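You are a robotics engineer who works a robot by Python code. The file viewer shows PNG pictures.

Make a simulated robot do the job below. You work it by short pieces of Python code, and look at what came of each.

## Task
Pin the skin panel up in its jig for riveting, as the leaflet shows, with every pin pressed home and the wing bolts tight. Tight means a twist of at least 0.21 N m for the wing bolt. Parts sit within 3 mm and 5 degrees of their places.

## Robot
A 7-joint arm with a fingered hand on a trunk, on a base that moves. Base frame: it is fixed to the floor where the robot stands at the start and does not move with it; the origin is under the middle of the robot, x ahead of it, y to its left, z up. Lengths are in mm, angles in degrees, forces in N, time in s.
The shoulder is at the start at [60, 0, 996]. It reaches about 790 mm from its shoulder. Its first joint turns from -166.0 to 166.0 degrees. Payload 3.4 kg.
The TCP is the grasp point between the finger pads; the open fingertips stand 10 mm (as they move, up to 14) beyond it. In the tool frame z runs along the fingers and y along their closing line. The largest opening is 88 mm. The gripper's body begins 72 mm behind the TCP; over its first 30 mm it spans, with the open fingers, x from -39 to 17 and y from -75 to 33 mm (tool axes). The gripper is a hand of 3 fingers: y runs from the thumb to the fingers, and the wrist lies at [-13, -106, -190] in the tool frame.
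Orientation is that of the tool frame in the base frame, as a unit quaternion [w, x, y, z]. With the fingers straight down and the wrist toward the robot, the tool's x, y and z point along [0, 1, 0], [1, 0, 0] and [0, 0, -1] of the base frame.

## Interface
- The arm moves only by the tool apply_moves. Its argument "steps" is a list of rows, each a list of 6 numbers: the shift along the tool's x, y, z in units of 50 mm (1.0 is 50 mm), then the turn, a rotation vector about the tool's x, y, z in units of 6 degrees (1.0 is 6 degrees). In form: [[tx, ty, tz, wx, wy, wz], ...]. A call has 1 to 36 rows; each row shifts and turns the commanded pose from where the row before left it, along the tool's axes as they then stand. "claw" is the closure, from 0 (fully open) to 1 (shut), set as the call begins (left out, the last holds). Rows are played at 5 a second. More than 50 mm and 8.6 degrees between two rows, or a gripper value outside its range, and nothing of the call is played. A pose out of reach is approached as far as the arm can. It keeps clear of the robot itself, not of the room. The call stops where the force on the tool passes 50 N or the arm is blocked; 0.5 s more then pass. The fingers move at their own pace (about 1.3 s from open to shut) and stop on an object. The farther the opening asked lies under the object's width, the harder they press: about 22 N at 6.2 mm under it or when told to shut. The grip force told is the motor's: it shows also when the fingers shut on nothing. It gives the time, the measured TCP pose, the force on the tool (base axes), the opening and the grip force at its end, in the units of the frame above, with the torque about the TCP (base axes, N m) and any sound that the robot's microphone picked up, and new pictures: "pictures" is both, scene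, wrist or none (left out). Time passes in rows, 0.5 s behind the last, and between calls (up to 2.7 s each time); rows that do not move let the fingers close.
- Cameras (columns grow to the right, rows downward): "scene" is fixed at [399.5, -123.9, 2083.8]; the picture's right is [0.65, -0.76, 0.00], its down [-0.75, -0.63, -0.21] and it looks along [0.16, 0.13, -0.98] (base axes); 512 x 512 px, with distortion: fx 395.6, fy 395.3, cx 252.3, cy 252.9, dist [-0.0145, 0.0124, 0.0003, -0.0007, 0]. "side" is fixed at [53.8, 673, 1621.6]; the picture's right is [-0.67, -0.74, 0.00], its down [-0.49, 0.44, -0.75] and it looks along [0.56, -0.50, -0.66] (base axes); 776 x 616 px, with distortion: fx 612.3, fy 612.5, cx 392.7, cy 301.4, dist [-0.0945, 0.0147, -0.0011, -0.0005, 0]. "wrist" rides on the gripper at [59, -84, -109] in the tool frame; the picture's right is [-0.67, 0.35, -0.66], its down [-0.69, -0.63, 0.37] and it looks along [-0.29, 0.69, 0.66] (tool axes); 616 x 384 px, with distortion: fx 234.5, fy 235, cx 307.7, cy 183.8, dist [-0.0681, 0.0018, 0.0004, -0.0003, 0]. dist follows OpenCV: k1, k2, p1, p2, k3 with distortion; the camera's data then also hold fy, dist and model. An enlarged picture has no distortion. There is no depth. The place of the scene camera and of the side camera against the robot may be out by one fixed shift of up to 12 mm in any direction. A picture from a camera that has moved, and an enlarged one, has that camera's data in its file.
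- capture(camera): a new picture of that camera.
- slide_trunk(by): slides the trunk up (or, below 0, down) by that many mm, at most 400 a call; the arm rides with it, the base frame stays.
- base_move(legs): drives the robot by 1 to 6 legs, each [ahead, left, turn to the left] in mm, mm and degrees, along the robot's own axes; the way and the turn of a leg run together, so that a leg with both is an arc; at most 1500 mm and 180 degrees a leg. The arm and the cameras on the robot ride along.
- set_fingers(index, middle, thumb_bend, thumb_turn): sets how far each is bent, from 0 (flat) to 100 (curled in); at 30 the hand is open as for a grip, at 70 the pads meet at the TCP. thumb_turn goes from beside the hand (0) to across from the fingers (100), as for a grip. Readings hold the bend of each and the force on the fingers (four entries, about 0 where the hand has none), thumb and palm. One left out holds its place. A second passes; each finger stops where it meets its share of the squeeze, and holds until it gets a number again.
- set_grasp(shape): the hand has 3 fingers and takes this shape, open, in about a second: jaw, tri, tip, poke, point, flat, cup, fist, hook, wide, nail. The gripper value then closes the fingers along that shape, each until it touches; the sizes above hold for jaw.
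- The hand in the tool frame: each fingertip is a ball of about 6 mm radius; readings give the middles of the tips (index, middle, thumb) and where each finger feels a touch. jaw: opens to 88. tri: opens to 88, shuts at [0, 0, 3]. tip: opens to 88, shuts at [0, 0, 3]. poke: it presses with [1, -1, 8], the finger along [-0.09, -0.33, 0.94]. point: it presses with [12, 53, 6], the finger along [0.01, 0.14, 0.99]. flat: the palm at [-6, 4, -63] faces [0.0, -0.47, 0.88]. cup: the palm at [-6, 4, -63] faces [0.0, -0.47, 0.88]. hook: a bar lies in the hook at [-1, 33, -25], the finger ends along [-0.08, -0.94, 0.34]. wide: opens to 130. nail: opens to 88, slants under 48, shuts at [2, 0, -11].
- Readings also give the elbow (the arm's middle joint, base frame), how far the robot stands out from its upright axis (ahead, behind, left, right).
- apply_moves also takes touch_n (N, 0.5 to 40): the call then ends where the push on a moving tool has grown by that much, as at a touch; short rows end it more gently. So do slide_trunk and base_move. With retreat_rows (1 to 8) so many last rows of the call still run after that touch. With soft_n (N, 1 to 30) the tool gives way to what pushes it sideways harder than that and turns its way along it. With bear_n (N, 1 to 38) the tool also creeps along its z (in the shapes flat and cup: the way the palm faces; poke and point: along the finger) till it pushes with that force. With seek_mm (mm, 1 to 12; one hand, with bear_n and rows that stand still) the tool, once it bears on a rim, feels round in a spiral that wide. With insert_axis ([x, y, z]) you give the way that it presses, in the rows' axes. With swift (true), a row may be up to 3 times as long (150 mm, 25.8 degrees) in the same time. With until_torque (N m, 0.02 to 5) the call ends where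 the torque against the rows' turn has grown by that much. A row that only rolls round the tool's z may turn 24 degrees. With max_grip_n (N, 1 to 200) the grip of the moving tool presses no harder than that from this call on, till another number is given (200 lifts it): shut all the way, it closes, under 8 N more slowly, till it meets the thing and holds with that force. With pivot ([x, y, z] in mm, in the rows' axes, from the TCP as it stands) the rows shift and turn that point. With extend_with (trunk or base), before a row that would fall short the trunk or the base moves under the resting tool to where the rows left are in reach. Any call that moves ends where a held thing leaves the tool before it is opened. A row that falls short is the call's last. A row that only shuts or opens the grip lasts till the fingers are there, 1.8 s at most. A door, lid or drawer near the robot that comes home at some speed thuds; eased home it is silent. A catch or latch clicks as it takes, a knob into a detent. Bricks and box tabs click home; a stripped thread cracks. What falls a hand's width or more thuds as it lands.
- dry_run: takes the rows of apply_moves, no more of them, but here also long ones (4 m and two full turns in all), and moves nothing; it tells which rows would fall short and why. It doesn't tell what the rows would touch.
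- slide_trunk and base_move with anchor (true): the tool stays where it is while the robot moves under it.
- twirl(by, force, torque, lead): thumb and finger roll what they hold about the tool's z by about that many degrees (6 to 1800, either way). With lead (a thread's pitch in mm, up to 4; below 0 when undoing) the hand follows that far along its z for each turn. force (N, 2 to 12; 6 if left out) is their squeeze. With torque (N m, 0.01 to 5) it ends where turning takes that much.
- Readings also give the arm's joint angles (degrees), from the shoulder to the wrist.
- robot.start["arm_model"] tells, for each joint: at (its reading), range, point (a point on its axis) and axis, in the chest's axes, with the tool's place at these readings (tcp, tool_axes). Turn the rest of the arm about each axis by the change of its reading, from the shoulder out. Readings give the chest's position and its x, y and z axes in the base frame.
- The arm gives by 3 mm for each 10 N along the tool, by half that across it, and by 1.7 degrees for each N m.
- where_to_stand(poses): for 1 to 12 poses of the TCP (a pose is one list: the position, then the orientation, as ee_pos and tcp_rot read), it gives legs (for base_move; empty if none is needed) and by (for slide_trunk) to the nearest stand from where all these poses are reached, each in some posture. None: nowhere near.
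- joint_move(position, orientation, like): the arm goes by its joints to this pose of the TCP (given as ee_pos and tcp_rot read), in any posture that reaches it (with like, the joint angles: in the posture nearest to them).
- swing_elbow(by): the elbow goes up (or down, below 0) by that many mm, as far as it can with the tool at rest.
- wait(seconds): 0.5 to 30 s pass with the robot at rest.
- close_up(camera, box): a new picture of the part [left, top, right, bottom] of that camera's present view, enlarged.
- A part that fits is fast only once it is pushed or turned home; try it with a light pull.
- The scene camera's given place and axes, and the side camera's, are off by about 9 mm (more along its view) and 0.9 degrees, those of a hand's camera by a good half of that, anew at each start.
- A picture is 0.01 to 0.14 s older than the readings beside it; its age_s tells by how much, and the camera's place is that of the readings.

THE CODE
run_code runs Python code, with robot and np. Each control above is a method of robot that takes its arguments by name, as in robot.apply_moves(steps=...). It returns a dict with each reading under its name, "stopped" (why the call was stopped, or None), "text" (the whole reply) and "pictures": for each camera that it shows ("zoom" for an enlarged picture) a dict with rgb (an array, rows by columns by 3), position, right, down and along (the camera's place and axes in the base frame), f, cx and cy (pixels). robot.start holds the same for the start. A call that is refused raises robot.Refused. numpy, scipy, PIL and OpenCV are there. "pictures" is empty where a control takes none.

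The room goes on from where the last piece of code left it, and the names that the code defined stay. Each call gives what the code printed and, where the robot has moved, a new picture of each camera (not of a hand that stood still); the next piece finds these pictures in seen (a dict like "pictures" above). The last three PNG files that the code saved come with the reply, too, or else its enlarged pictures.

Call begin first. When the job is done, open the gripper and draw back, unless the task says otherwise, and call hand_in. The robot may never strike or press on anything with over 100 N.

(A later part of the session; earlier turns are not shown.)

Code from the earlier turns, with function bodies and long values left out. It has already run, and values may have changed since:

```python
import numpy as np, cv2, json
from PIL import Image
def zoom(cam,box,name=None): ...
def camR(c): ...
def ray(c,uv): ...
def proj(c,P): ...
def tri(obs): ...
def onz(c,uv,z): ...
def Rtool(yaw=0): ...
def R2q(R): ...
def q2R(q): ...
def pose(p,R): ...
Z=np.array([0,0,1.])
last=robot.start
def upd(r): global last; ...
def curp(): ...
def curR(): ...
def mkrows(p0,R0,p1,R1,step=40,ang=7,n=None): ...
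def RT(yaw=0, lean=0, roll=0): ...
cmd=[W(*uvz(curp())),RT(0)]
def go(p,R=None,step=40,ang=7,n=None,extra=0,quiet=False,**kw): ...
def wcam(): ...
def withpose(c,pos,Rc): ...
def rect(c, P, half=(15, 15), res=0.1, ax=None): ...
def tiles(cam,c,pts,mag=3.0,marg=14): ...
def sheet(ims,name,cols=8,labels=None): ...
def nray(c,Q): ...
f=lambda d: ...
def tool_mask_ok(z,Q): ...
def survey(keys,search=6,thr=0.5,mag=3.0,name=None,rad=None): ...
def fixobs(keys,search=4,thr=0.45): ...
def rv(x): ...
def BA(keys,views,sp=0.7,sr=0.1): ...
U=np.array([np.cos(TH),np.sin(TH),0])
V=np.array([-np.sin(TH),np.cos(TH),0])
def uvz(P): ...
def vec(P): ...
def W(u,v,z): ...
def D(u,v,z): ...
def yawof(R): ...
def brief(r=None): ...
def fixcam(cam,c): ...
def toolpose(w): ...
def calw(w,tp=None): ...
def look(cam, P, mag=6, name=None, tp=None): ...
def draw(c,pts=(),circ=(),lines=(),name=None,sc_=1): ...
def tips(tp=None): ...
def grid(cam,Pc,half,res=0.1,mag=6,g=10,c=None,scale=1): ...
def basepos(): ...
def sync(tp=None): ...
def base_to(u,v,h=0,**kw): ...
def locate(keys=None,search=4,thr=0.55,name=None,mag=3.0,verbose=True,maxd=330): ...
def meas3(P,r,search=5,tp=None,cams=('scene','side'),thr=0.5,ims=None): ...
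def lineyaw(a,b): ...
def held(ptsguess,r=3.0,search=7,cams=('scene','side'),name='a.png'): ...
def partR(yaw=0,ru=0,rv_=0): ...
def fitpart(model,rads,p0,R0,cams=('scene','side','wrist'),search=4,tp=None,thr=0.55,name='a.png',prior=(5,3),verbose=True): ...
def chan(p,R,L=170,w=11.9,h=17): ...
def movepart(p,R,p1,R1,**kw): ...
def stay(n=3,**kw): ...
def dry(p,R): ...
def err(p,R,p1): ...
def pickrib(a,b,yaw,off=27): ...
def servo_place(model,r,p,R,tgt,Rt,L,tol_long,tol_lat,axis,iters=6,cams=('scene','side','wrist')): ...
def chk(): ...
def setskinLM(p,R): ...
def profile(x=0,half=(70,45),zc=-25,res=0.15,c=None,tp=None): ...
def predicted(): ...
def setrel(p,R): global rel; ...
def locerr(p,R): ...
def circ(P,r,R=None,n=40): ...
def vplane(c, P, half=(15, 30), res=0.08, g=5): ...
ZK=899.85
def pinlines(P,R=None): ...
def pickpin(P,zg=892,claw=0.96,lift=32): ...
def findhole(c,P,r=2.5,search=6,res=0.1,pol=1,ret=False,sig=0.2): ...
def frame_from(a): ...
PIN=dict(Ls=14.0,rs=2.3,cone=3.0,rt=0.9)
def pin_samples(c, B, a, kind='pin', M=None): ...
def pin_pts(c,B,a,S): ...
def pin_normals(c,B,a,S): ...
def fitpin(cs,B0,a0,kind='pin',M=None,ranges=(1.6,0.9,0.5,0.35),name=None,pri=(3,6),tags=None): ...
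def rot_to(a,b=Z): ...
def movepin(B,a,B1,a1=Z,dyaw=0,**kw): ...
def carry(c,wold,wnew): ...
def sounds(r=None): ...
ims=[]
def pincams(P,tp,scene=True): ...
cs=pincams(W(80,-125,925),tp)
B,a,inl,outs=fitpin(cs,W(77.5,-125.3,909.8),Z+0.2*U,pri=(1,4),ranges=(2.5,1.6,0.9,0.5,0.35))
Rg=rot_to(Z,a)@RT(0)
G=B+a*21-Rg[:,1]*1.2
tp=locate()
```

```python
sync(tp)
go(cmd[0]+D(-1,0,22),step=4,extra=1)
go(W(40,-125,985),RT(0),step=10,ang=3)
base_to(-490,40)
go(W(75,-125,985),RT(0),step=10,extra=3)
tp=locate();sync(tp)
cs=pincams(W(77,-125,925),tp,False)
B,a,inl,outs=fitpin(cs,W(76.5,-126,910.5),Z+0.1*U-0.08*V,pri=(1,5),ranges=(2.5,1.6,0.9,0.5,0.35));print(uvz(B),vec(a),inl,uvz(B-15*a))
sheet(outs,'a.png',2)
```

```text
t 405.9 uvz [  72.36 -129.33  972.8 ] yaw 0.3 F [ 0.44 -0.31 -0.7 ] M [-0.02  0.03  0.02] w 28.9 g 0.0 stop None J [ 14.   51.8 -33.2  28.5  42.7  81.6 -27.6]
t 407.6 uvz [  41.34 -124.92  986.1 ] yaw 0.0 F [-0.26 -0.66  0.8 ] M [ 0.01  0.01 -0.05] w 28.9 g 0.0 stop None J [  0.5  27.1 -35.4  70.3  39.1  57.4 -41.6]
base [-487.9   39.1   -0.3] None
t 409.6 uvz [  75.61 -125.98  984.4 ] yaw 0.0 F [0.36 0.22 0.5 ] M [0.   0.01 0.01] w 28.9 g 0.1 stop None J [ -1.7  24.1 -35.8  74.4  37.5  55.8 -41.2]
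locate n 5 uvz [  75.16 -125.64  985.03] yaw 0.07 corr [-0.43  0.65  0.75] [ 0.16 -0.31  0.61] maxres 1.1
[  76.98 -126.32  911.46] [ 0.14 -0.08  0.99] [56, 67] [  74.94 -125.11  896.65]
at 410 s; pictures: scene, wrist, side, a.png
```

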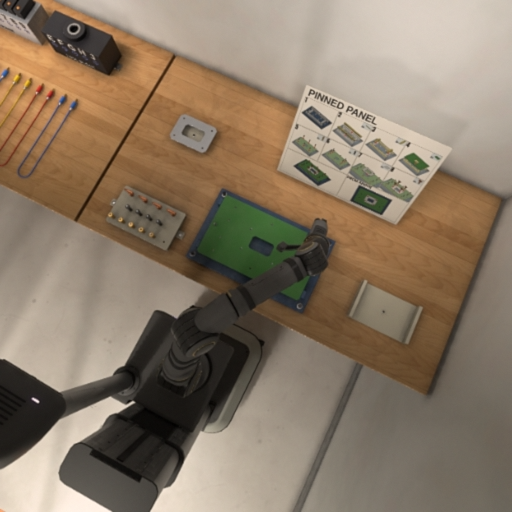

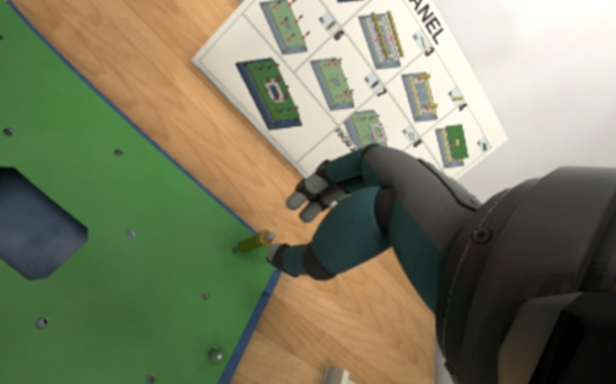

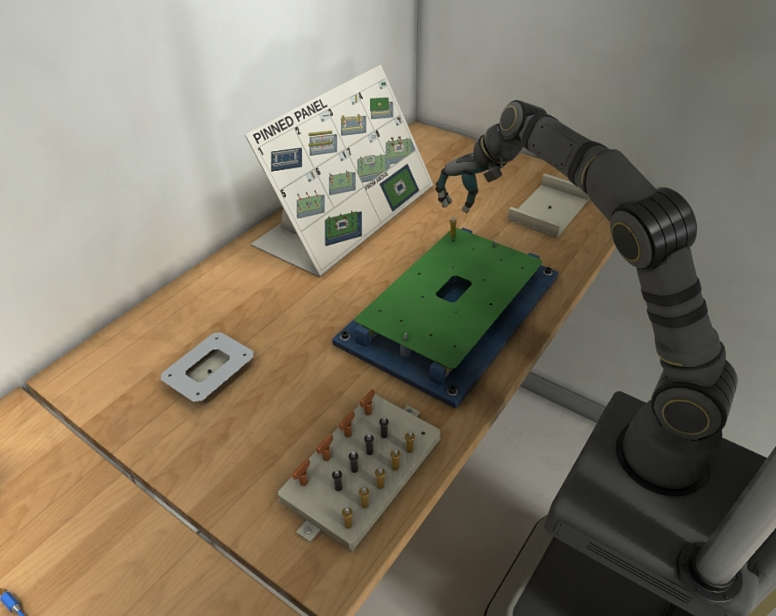

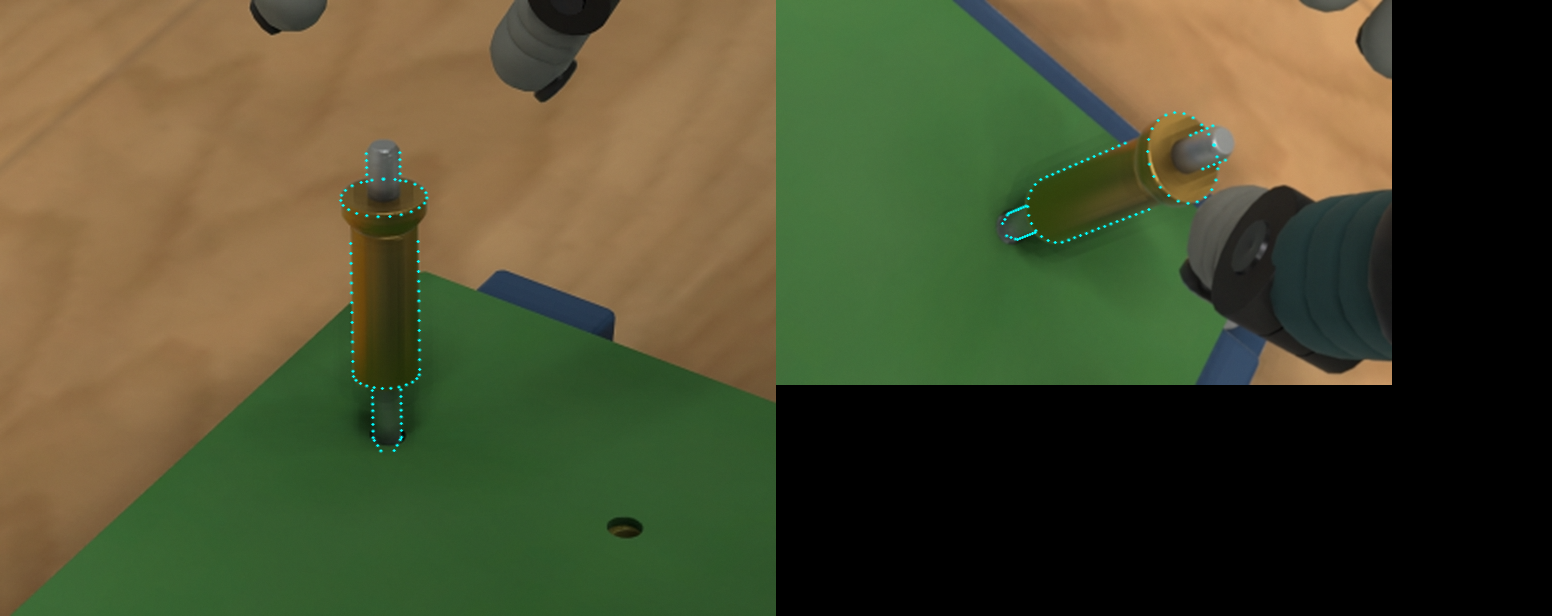

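```python
Rg=rot_to(Z,a)@RT(0)
G=B+a*21-Rg[:,1]*1.2
print(dry(G+a*42,Rg))
go(G+a*42,Rg,step=10,ang=3,extra=2,claw=0.68)
tp=locate();sync(tp)
go(G+a*32,Rg,step=3,extra=1)
tp=locate();print(tp[1].T@(B+a*21-tp[0]))
r=go(G,Rg,step=3,touch_n=1.5)
tp=locate();print(tp[1].T@(B+a*21-tp[0]))
if not r['stopped']:
    stay(7,claw=0.96);print(last['finger forces'],last['fingertips'])
    tp=locate()
    B,a,inl,outs=fitpin(pincams(W(77,-125,925),tp,False),B,a,pri=(1,5));print(uvz(B),vec(a),inl,uvz(B-15*a))
    sheet(outs,'a.png',2)
```

```text
every row is in reach
fingertips at the last pose, as now bent (base frame): [[739.0, -66.0, 968.0], [742.0, -81.0, 967.0], [702.0, -82.0, 974.0]]
t 411.1 uvz [  84.55 -132.09  973.6 ] yaw 0.5 F [-0.62 -0.47 -0.5 ] M [ 0.01 -0.03  0.04] w 28.9 g 0.1 stop None J [  5.7  36.2 -34.3  56.5  39.7  70.9 -35.7]
locate n 7 uvz [  84.07 -131.55  973.52] yaw 0.47 corr [-0.7   0.41 -0.44] [-0.31 -0.09 -0.38] maxres 1.5
t 412.6 uvz [  83.09 -131.75  964.3 ] yaw 0.0 F [ 0.4 -0.5  0.1] M [-0.01 -0.01  0.01] w 28.9 g 0.1 stop None J [  4.6  35.2 -34.3  60.1  39.4  68.2 -36.6]
locate n 5 uvz [  83.46 -131.07  964.33] yaw 0.11 corr [-0.83  1.07  0.04] [-0.36 -0.22  0.56] maxres 1.6
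[ 0.69  0.84 32.47]
t 415.3 uvz [  79.3  -128.19  933.3 ] yaw 0.1 F [-0.14 -0.58 -0.9 ] M [0.02 0.03 0.01] w 28.9 g 0.1 stop None J [  3.   33.5 -33.4  68.3  39.5  62.1 -39.5]
locate n 5 uvz [  79.04 -127.99  932.8 ] yaw 0.12 corr [-0.6   0.51 -0.02] [-1.01  0.16 -0.77] maxres 0.9
[-0.05  0.88  0.49]
t 418.6 uvz [  79.35 -128.4   933.1 ] yaw 0.1 F [0.73 0.03 0.4 ] M [ 0.   -0.04  0.02] w 6.2 g 11.1 stop None J [  3.   33.5 -33.4  68.4  39.5  61.9 -39.5]
[4.0, 6.1, 0.0, 0.0, 7.7, 0.1] [[8.4, 6.7, 3.2], [-7.5, 5.8, 3.6], [0.4, -7.8, 1.0]]
locate n 5 uvz [  78.96 -128.16  932.46] yaw 0.11 corr [-0.76  0.6  -0.18] [-1.08  0.43 -0.6 ] maxres 0.9
[  77.3  -126.27  911.45] [ 0.17 -0.09  0.98] [45, 58] [  74.74 -124.94  896.73]
at 419 s; pictures: scene, wrist, side, a.png
```

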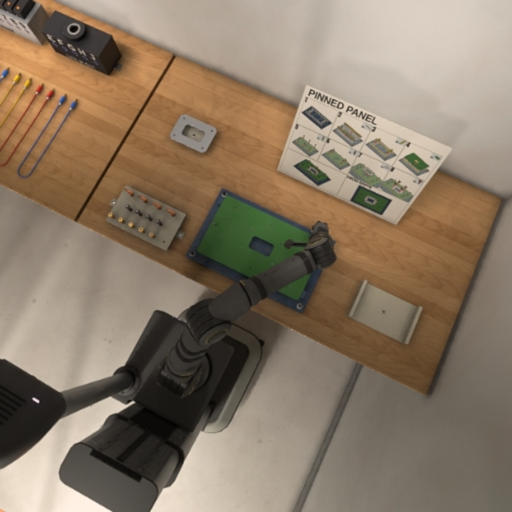

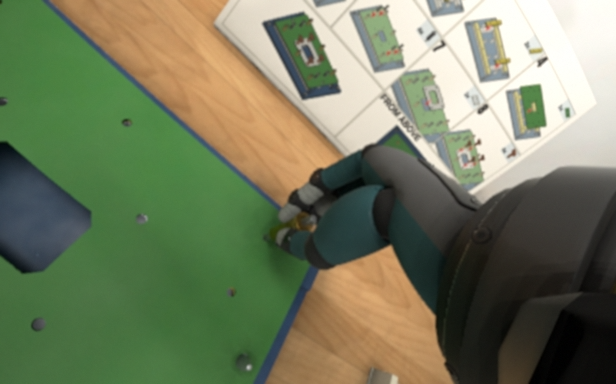

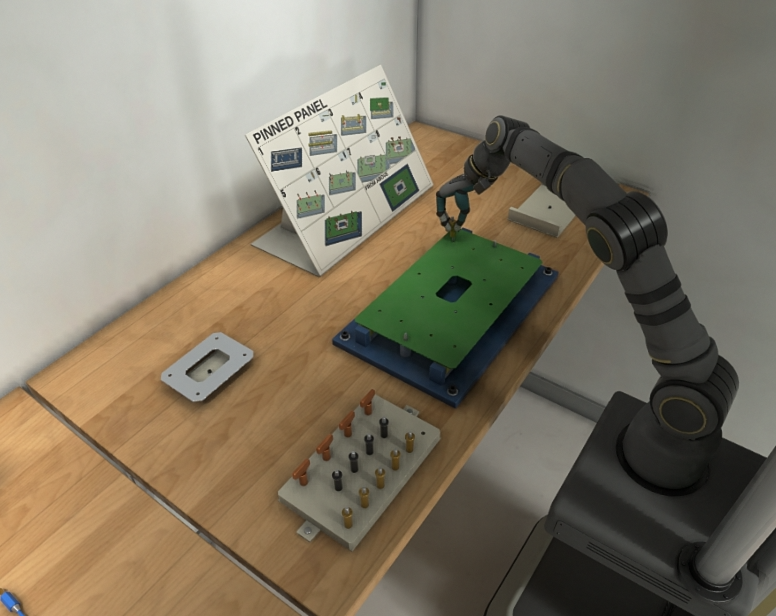

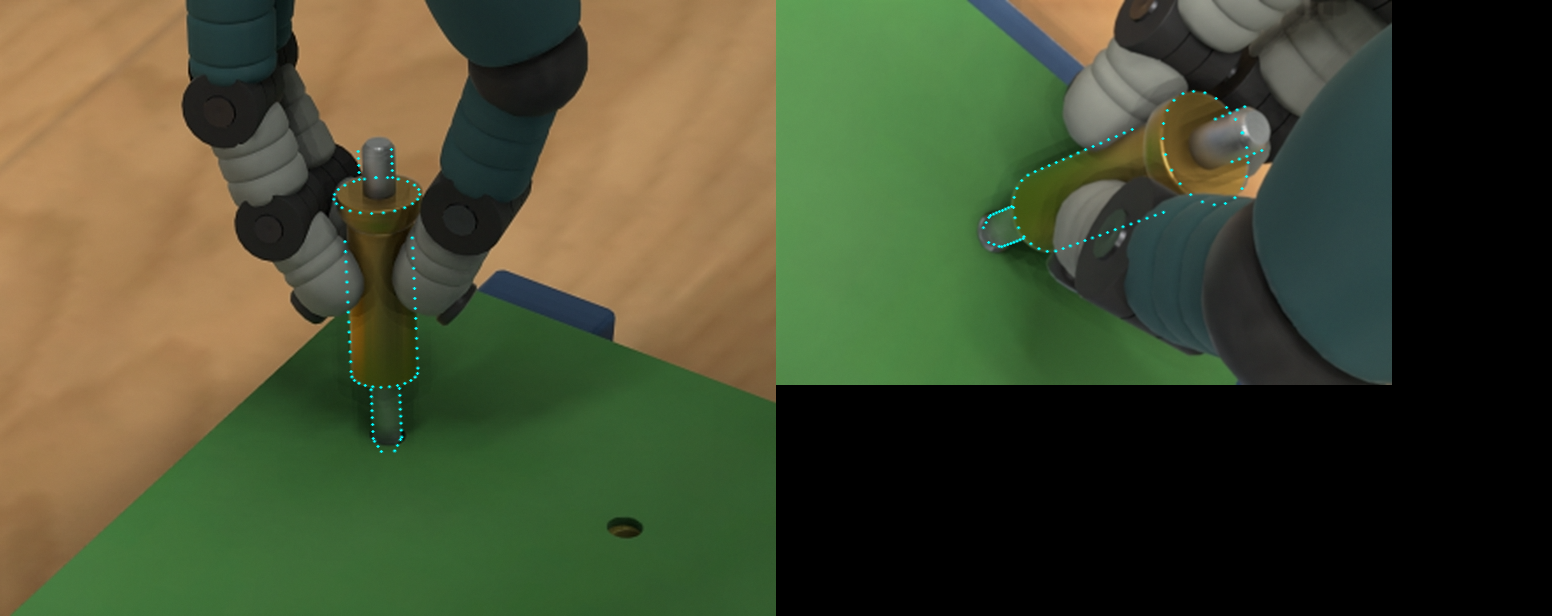

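```python
sync(tp)
movepin(B,a,W(75,-125,ZK+11.6),step=1,ang=2,extra=2)
def meanF():
    return vec(last.get('mean force',last['ft_force']))
def pinnow(Bg,ag=Z,tp=None,pri=(1.5,4),name=None,kind='pin',M=None,ranges=(1.6,0.9,0.5,0.35)):
    tp=tp or locate(verbose=False)
    B,a,inl,outs=fitpin(pincams(Bg+12*Z,tp,False),Bg,ag,pri=pri,kind=kind,M=M,ranges=ranges)
    Ls=(M or PIN)['Ls']
    print('   pin B',uvz(B),'a',vec(a),inl,'tip',uvz(B-Ls*a),'TCP',uvz(tp[0]))
    if name: sheet(outs,name,2)
    return B,a,tp
B,a,tp=pinnow(W(75,-125,ZK+11.6))
for i in range(5):
    r=go(cmd[0]-D(0,0,1.5),n=2,extra=3,quiet=True);print(meanF(),sounds(),last['finger forces'],last['grip_width'],r['stopped'])
    B,a,tp=pinnow(B-D(0,0,0.8),a,name='a.png')
    if r['stopped'] or np.degrees(np.arccos(a[2]))>6: break
```

```text
t 420.6 uvz [  73.32 -125.24  932.7 ] yaw -0.1 F [-0.75 -0.13  0.8 ] M [ 0.01 -0.02  0.  ] w 4.5 g 3.0 stop None J [ -1.3  22.5 -32.5  86.1  40.8  44.1 -47.9]
   pin B [  74.64 -124.77  912.04] a [-0.01  0.01  1.  ] [51, 64] tip [  74.83 -124.95  897.04] TCP [  72.94 -124.92  932.77]
[-0.03  0.14  2.12] [] [3.4, 3.3, 0.1, 0.0, 4.3, 0.1] 5.9 None
   pin B [  74.4  -124.71  911.64] a [-0.02  0.01  1.  ] [40, 59] tip [  74.67 -124.84  896.64] TCP [  72.75 -125.2   931.8 ]
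[ 0.21 -0.19  3.49] [] [4.2, 4.6, 0.0, 0.0, 5.4, 0.1] 5.4 None
   pin B [  74.35 -124.8   910.93] a [-0.02 -0.    1.  ] [41, 57] tip [  74.63 -124.77  895.93] TCP [  72.66 -125.6   930.7 ]
[0.17 0.   4.12] [] [4.7, 5.2, 0.0, 0.0, 6.0, 0.0] 5.4 None
   pin B [  74.74 -124.97  910.55] a [-0.01 -0.    1.  ] [45, 53] tip [  74.86 -124.9   895.55] TCP [  72.88 -125.73  930.08]
[ 0.15 -0.26  2.99] [] [3.4, 4.1, 0.0, 0.0, 5.4, 0.1] 4.3 None
   pin B [  74.82 -124.62  908.64] a [-0.01  0.02  1.  ] [47, 55] tip [  74.94 -124.96  893.65] TCP [  73.27 -125.09  928.08]
[0.13 0.47 3.2 ] [] [2.9, 3.5, 0.0, 0.1, 3.6, 0.0] 4.7 None
   pin B [  74.69 -124.78  907.68] a [-0.01  0.01  1.  ] [38, 58] tip [  74.83 -124.86  892.68] TCP [  73.49 -125.6   927.06]
at 428 s; pictures: scene, wrist, side, a.png
```

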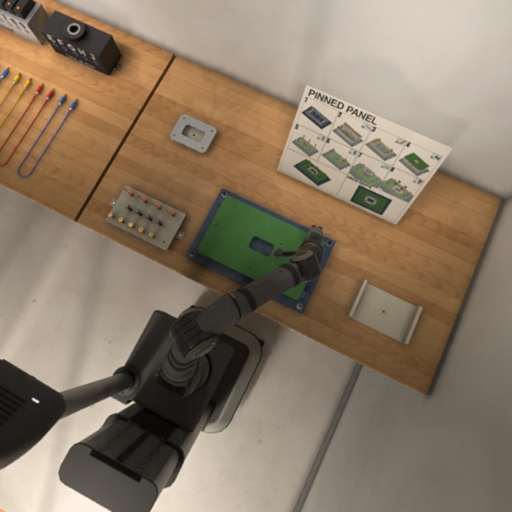

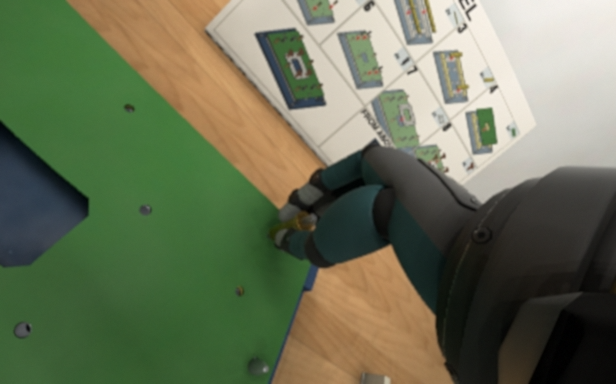

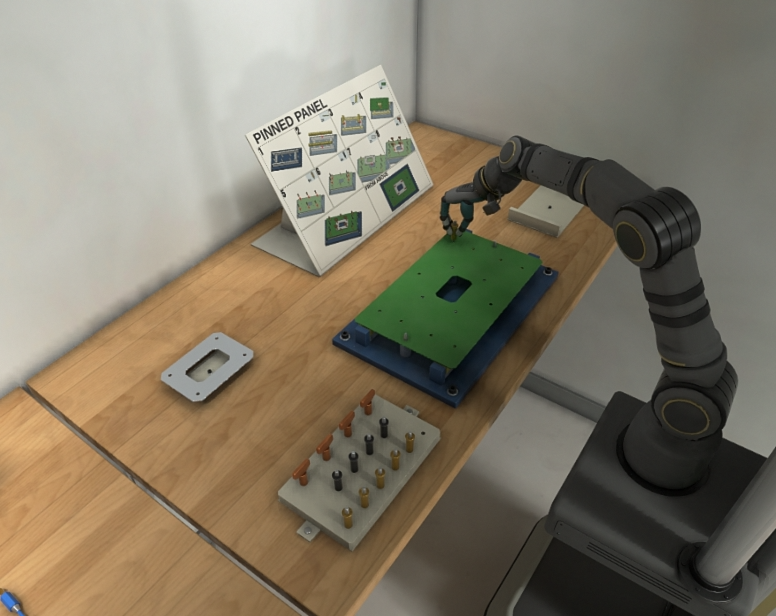

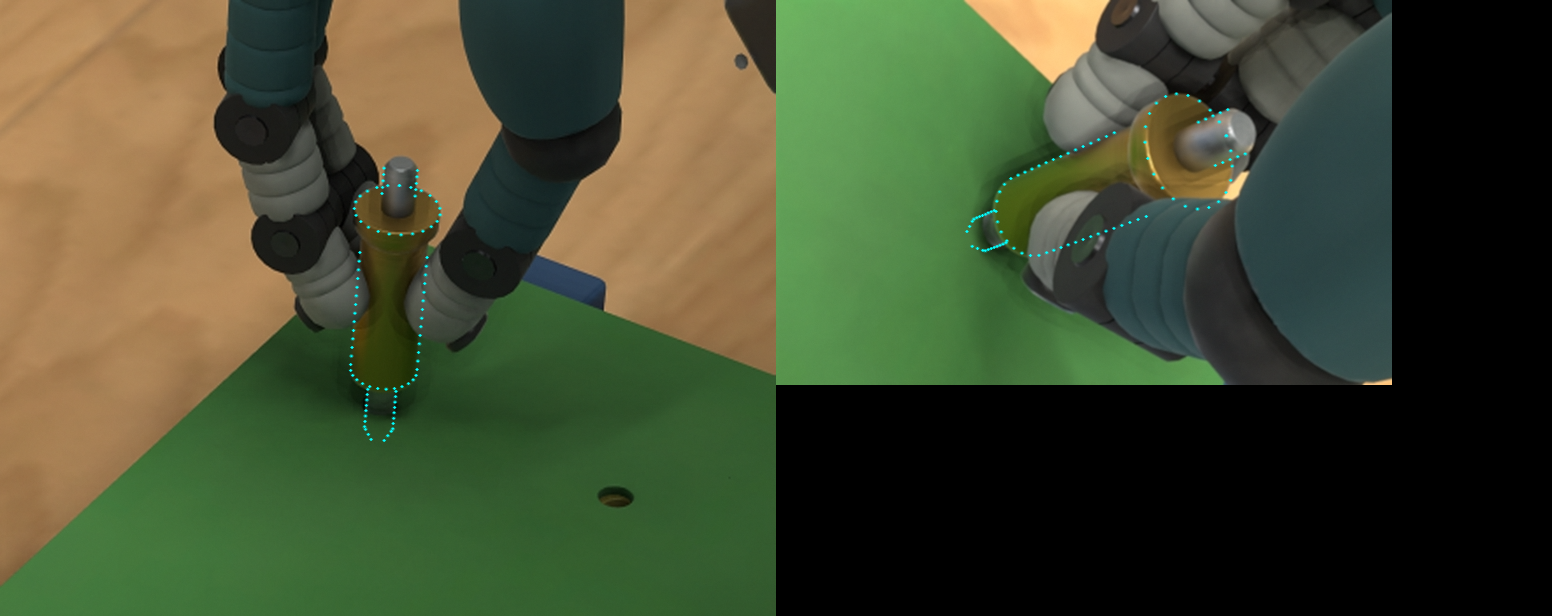

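```python
for i in range(7):
    r=go(cmd[0]-D(0,0,1.7),n=2,extra=3,quiet=True);print(meanF(),sounds(),last['finger forces'],last['grip_width'],r['stopped'])
    B,a,tp=pinnow(B-D(0,0,1.2),a,name='a.png')
    if r['stopped'] or np.degrees(np.arccos(a[2]))>6 or meanF()[2]>9: break
```

```text
[ 0.45 -0.01  4.79] [] [3.0, 3.6, 0.1, 0.1, 3.6, 0.0] 4.7 None
   pin B [  74.43 -124.88  907.35] a [-0.01 -0.01  1.  ] [42, 54] tip [  74.6  -124.77  892.35] TCP [  73.36 -125.96  926.3 ]
[ 0.58 -0.33  5.67] [] [2.4, 3.0, 0.0, 0.1, 2.5, 0.0] 4.3 None
   pin B [  74.43 -124.84  906.7 ] a [-0.01 -0.01  1.  ] [43, 48] tip [  74.61 -124.65  891.7 ] TCP [  73.12 -126.21  924.26]
[ 0.28 -0.23  4.88] [] [2.7, 3.4, 0.0, 0.0, 3.3, 0.0] 3.5 None
   pin B [  74.38 -124.52  906.6 ] a [-0.01  0.01  1.  ] [44, 45] tip [  74.54 -124.66  891.6 ] TCP [  73.12 -125.59  922.75]
[ 1.28 -0.7   3.96] [] [2.9, 3.4, 0.0, 0.0, 3.2, 0.0] 4.6 None
   pin B [  74.1  -124.17  906.57] a [-0.02  0.02  1.  ] [45, 40] tip [  74.47 -124.42  891.57] TCP [  73.15 -125.38  920.29]
[ 0.58 -0.6   4.86] [] [4.4, 4.5, 0.0, 0.0, 4.4, 0.0] 4.1 None
   pin B [  74.3  -124.36  906.5 ] a [-0.01  0.02  1.  ] [43, 42] tip [  74.46 -124.69  891.5 ] TCP [  73.05 -125.38  919.6 ]
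[ 0.79 -0.72  4.9 ] [] [3.5, 4.5, 0.0, 0.0, 4.1, 0.1] 3.8 None
   pin B [  74.4  -124.4   906.46] a [-0.01  0.02  1.  ] [41, 39] tip [  74.48 -124.7   891.47] TCP [  73.05 -125.54  917.9 ]
[ 0.65 -0.06  5.42] [] [3.0, 3.2, 0.0, 0.0, 2.0, 0.1] 4.5 None
   pin B [  74.28 -124.39  906.46] a [-0.  0.  1.] [41, 36] tip [  74.35 -124.46  891.46] TCP [  73.67 -125.67  915.87]
at 438 s; pictures: scene, wrist, side, a.png
```

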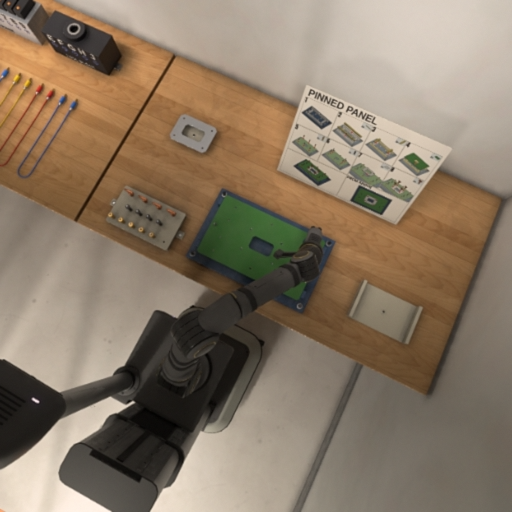

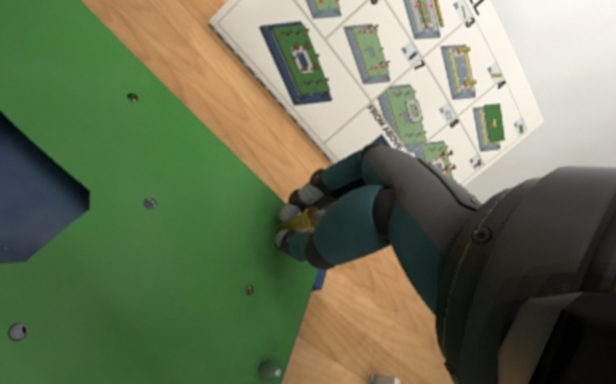

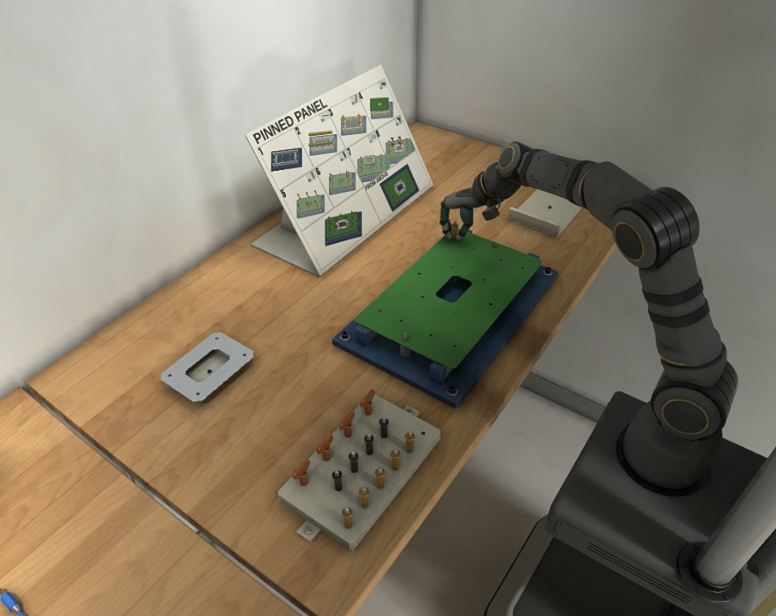

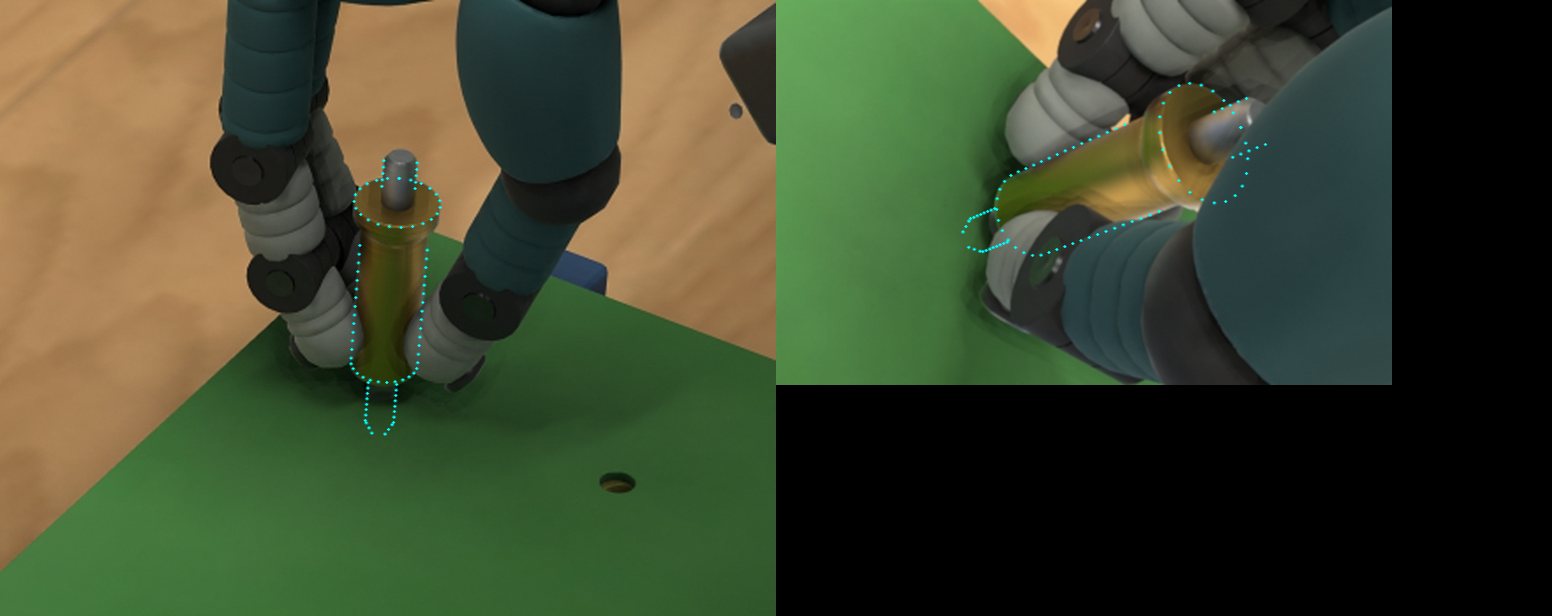

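```python
stay(5,claw=0.75)
go(cmd[0]+D(0,0,55),step=8)
upd(robot.set_grasp(shape='poke'));brief();print(last['fingertips'],last['bend'])
B,a,tp=pinnow(B,a,name='a.png');sync(tp)
top=B+41*a
go(top+D(1,-1,8+5),RT(0),step=5,extra=3)
tp=locate();print([uvz(t) for t in tips(tp)],uvz(top))
cs=pincams(top,tp,False)
sheet([draw(c,circ=[(t,6) for t in tips(tp)],pts=[top]) for c in cs],'b.png',2)
Image.fromarray(profile(tp=tp,half=(60,45),zc=-25)).save('c.png')
```

```text
t 440.9 uvz [  73.45 -124.66  915.  ] yaw -0.1 F [ 0.6   0.37 -0.7 ] M [-0.01 -0.02 -0.01] w 22.0 g 0.0 stop None J [ -0.5  23.3 -31.2  88.1  42.5  41.8 -50.1]
t 442.8 uvz [  73.25 -125.53  968.4 ] yaw -0.1 F [-0.47 -0.71 -0.2 ] M [-0.01 -0.01  0.02] w 22.0 g 0.0 stop None J [ -1.4  21.8 -33.4  80.4  37.3  49.6 -43.3]
t 444.4 uvz [  73.29 -125.34  968.6 ] yaw -0.0 F [-0.14 -0.17  0.2 ] M [-0.01  0.01 -0.02] w 0.2 g 0.1 stop None J [ -1.4  21.7 -33.3  80.4  37.3  49.6 -43.3]
[[2.0, 4.3, 4.5], [-7.6, -1.8, -37.3], [11.1, 1.9, -30.0]] [68.0, 91.0, 100.0, 91.0]
   pin B [  74.95 -125.06  905.77] a [-0.01  0.02  1.  ] [49, 64] tip [  75.06 -125.42  890.77] TCP [  73.79 -124.98  969.17]
t 445.6 uvz [  76.84 -125.55  960.3 ] yaw -0.1 F [ 0.64 -0.77 -0.9 ] M [0.01 0.01 0.02] w 0.2 g 0.1 stop None J [ -0.6  23.9 -33.1  78.7  37.4  51.3 -42.7]
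locate n 4 uvz [  75.68 -125.29  959.8 ] yaw -0.13 corr [-0.77 -0.06 -0.56] [ 0.05  0.14 -0.49] maxres 0.5
[array([  75.59, -122.89,  958.1 ]), array([  72.62, -132.76, 1000.  ]), array([  73.37, -120.36,  994.19])] [  74.62 -124.08  946.75]
at 446 s; pictures: scene, wrist, side, a.png, b.png, c.png
```

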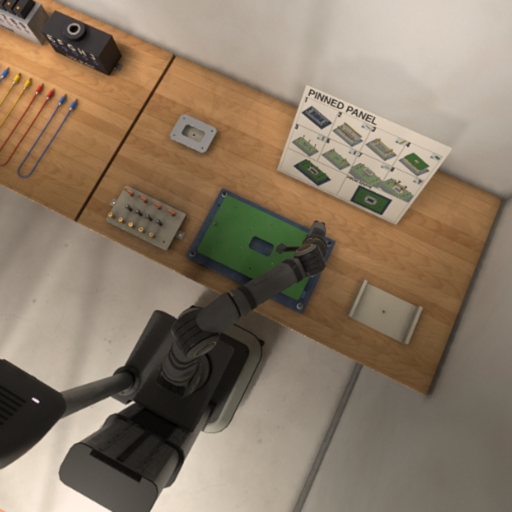

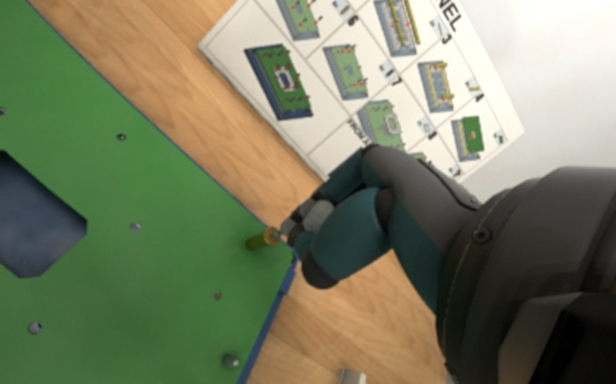

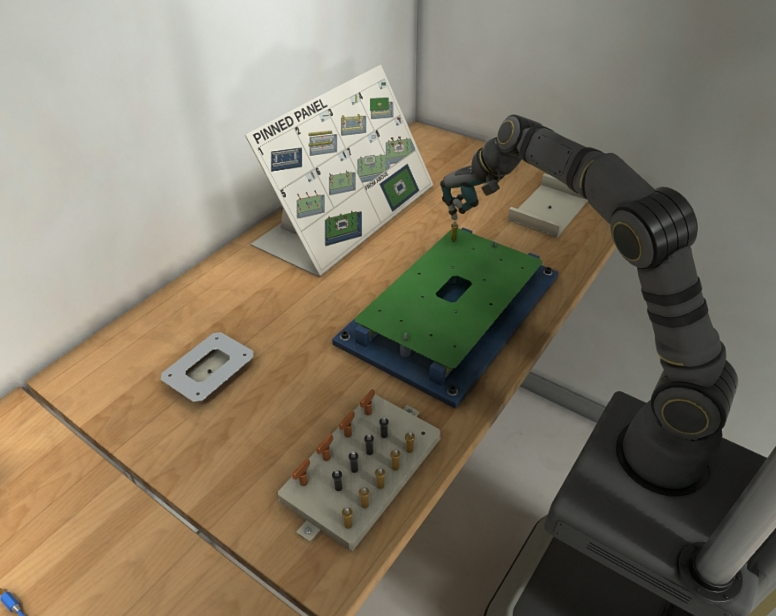

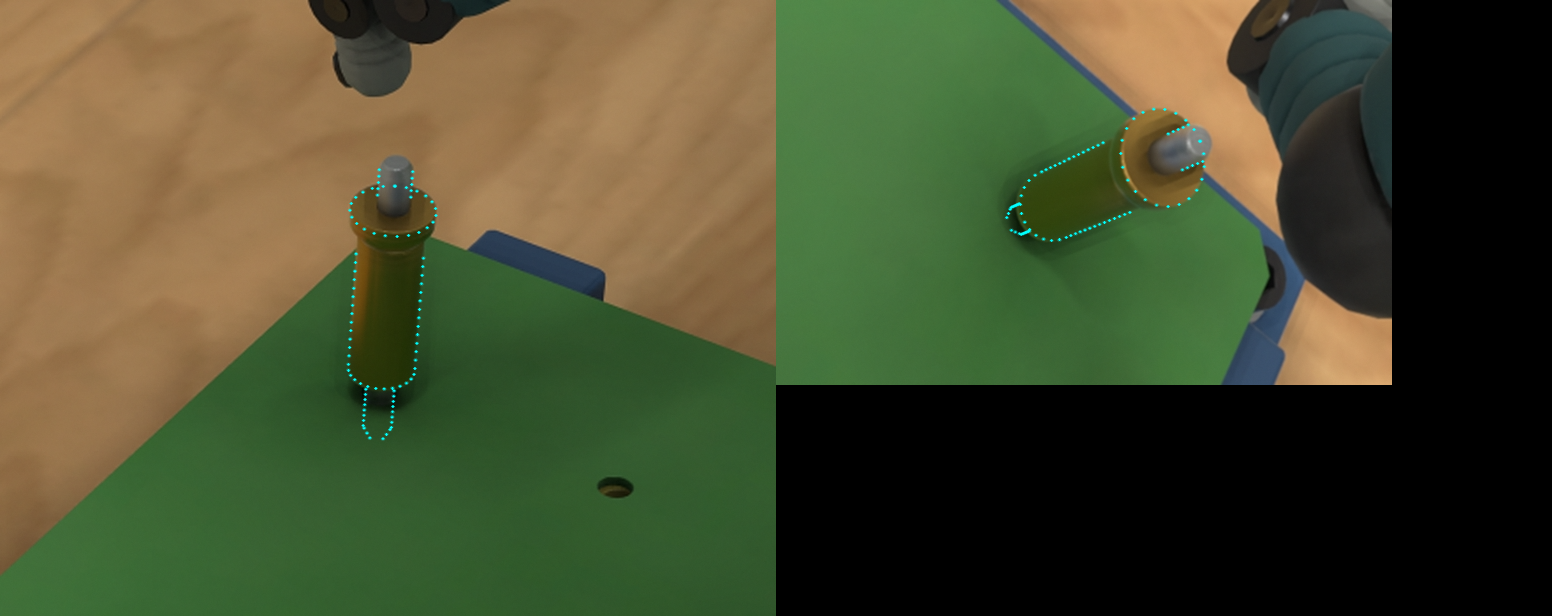

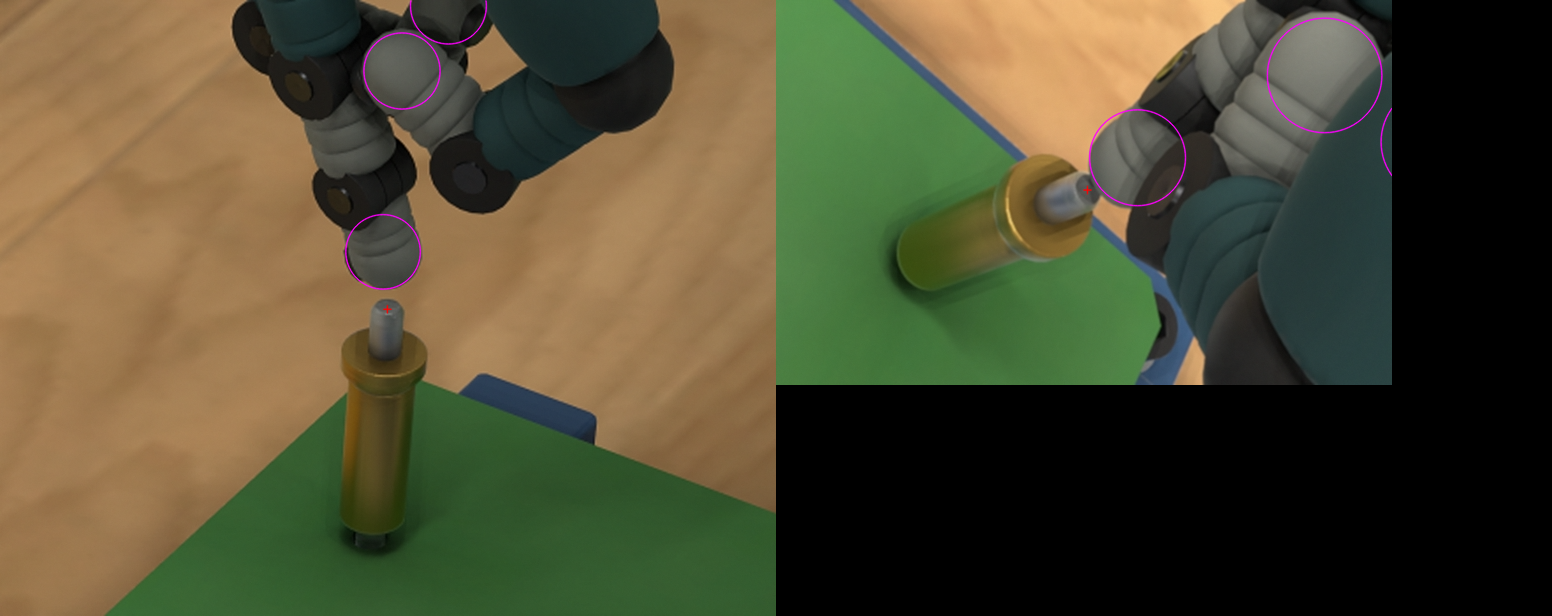

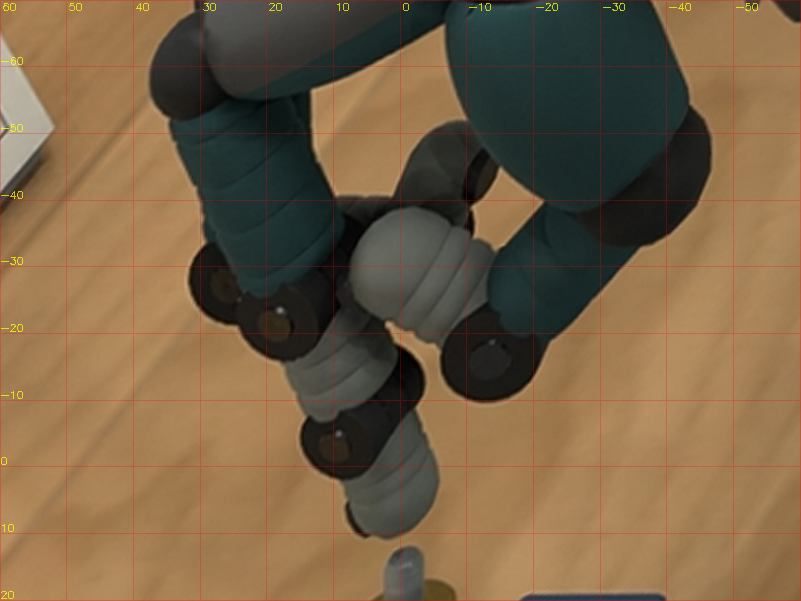

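```python
FT=np.array([2.0,-0.3,1.8])
Rp=RT(0,15)
top=W(74.9,-124.7,946.8)
sync(tp)
go(top+D(0,0,6+4)-Rp@FT,Rp,step=3,ang=3,extra=3)
tp=locate();print(last['fingertips'][0],uvz(tp[0]+tp[1]@FT));sync(tp)
go(top+D(0,0,6+1)-Rp@FT,Rp,step=2,extra=2)
for i in range(9):
    r=go(cmd[0]-D(0,0,2),n=2,extra=3,quiet=True);print(meanF(),sounds(),last['finger forces'],last['fingertips'][0],r['stopped'])
    B,a,tp=pinnow(B-D(0,0,0.6),a,name='a.png')
    if r['stopped'] or meanF()[2]>20 or sounds(): break
```

```text
t 447.3 uvz [  75.1  -127.71  959.2 ] yaw 0.1 F [-0.31 -0.03 -0.1 ] M [-0.01  0.01 -0.02] w 0.2 g 0.1 stop None J [  4.   14.5 -26.5  95.6  54.8  34.4 -63.9]
locate n 3 uvz [  74.79 -127.5   959.31] yaw 0.10 corr [-0.15  0.47  0.32] [-0.12  0.5   0.69] maxres 0.7
[2.4, -0.1, 1.7] [  74.95 -125.5   957.5 ]
t 448.3 uvz [  76.92 -126.09  954.  ] yaw 0.1 F [-0.94 -0.5   0.2 ] M [ 0.01 -0.    0.06] w 0.2 g 0.1 stop None J [  4.4  14.5 -25.9  96.5  56.4  33.7 -65.6]
[ 0.08 -0.24  1.16] [] [1.5, 0.0, 0.0, 0.1, 0.0, 0.0] [1.9, -0.4, 3.4] None
   pin B [  74.91 -124.92  905.9 ] a [-0.    0.02  1.  ] [44, 63] tip [  74.95 -125.2   890.9 ] TCP [  74.86 -126.35  953.84]
[ 0.03 -0.04  3.58] [] [4.3, 0.0, 0.0, 0.1, 0.0, 0.1] [1.4, 1.0, 2.8] None
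   pin B [  75.06 -124.91  906.03] a [0.01 0.02 1.  ] [44, 67] tip [  74.97 -125.15  891.04] TCP [  74.74 -126.09  953.17]
[0.02 0.45 7.24] [] [7.7, 0.0, 0.0, 0.1, 0.0, 0.0] [1.4, 1.0, 2.8] None
   pin B [  74.94 -125.    905.88] a [0.   0.01 1.  ] [41, 61] tip [  74.87 -125.1   890.88] TCP [  74.14 -126.5   952.71]
[ 0.24 -0.05  9.43] [] [9.9, 0.0, 0.0, 0.0, 0.1, 0.0] [2.6, -1.6, 1.7] None
   pin B [  74.35 -124.69  905.65] a [-0.01  0.01  1.  ] [41, 67] tip [  74.57 -124.78  890.65] TCP [  74.29 -126.61  951.76]
[ 0.49 -0.13 11.71] [] [11.4, 0.0, 0.0, 0.0, 0.0, 0.0] [2.1, -0.4, 3.1] None
   pin B [  74.7  -124.9   905.09] a [0.01 0.01 1.  ] [39, 63] tip [  74.61 -124.99  890.09] TCP [  73.98 -126.67  951.45]
[ 0.97  0.15 10.7 ] [] [12.2, 0.0, 0.1, 0.0, 0.0, 0.0] [2.6, -5.3, 0.9] None
   pin B [  72.8  -123.87  902.36] a [ 0.08 -0.09  0.99] [20, 36] tip [  71.65 -122.48  887.47] TCP [  74.37 -126.59  948.55]
[ 3.06 -0.69 13.19] {'heard': 'snap'} [18.9, 0.1, 0.1, 0.0, 0.1, 0.0] [4.9, -5.9, 0.3] None
   pin B [  72.72 -123.69  901.62] a [ 0.05 -0.03  1.  ] [11, 36] tip [  71.91 -123.31  886.65] TCP [  75.86 -127.03  947.97]
at 458 s; pictures: scene, wrist, side, a.png
```

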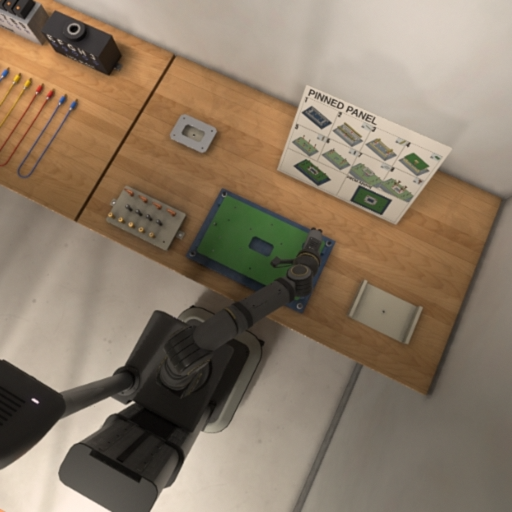

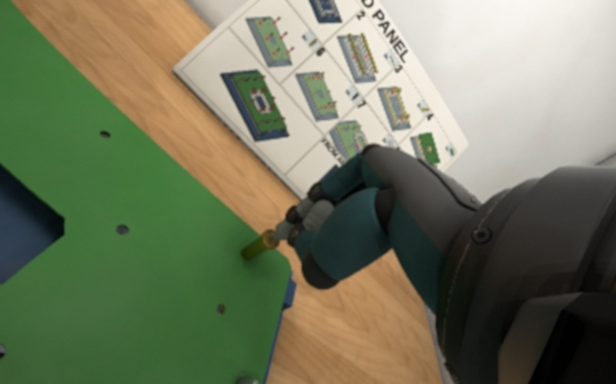

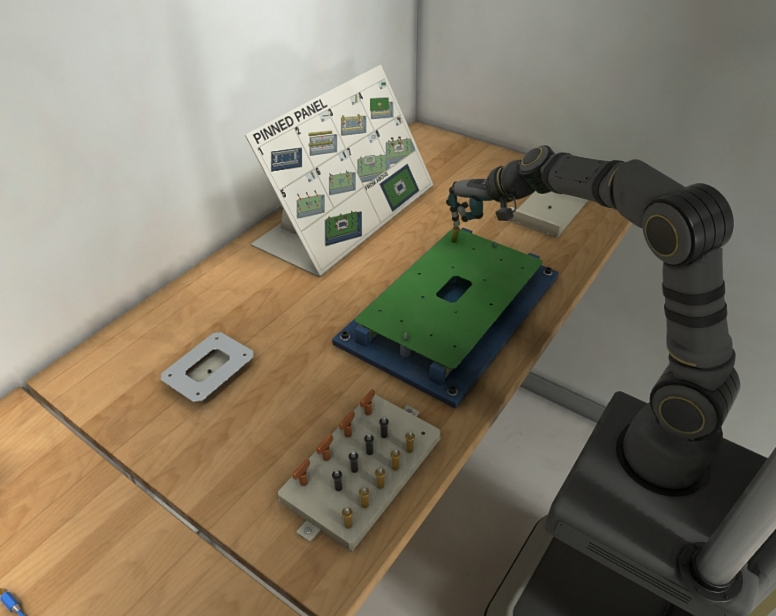

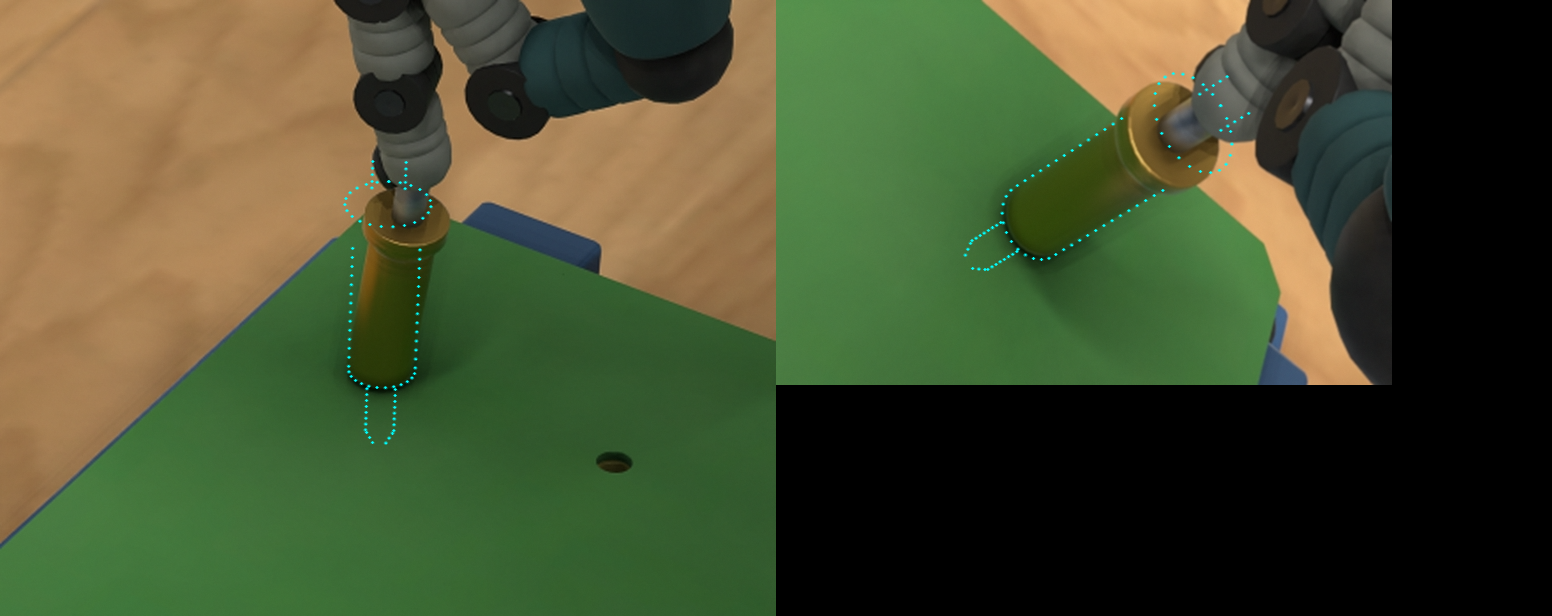

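```python
print(last['text'])
go(cmd[0]+D(0,0,25),step=4,extra=2);print(sounds())
B,a,tp=pinnow(W(75,-125,ZK+0.5),Z,name='a.png',pri=(1,4),ranges=(2.5,1.6,0.9,0.5,0.35))
look('side',W(75,-125,905),24,'b.png');
```

```text
clock: 457.9
ee_pos: [712.6, -75.2, 949.3]
tcp_rot: [0.084, 0.615, 0.777, 0.105]
ft_force: [5.5, -0.7, 14.9]
mean force: [3.14, 0.03, 13.19]
moment: [0.03, 0.04, 0.01]
grip_width: 0.2
grasp_force: 0.0
shape: poke
bend: [74.0, 93.0, 100.0, 100.0]
finger forces: [18.9, 0.1, 0.1, 0.0, 0.1, 0.0]
fingertips: [[4.9, -5.9, 0.3], [-7.5, -2.9, -40.2], [4.9, -2.2, -34.4]]
touch: [[4.5, -5.9, 4.2], -, -]
joint angles: [5.1, 14.8, -25.0, 97.6, 58.4, 32.3, -68.0]
elbow: [277.4, -31.1, 1182.0]
joints allow a turn about the tool's z of: [20.0, -90.0]
trunk travel left (down, up): [-411.0, 179.0]
robot x, y, heading: [125.0, -42.9, 12.9]
stands out: [594.0, 269.0, 276.0, 254.0]
chest position: [122.9, -40.0, 938.3]
chest axes: [[0.9748, 0.2231, 0.0008], [-0.2231, 0.9748, -0.0004], [-0.0009, 0.0002, 1.0]]
heard: snap
t 460.6 uvz [  75.14 -127.11  966.4 ] yaw 0.1 F [ 0.13 -0.34  0.1 ] M [ 0.    0.   -0.01] w 0.2 g 0.0 stop None J [  4.   13.8 -26.3  95.3  53.7  34.6 -62.9]
[]
   pin B [  74.56 -124.62  902.72] a [ 0. -0.  1.] [51, 46] tip [  74.56 -124.58  887.72] TCP [  74.9  -126.64  965.87]
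at 461 s; pictures: scene, wrist, side, a.png, b.png
```

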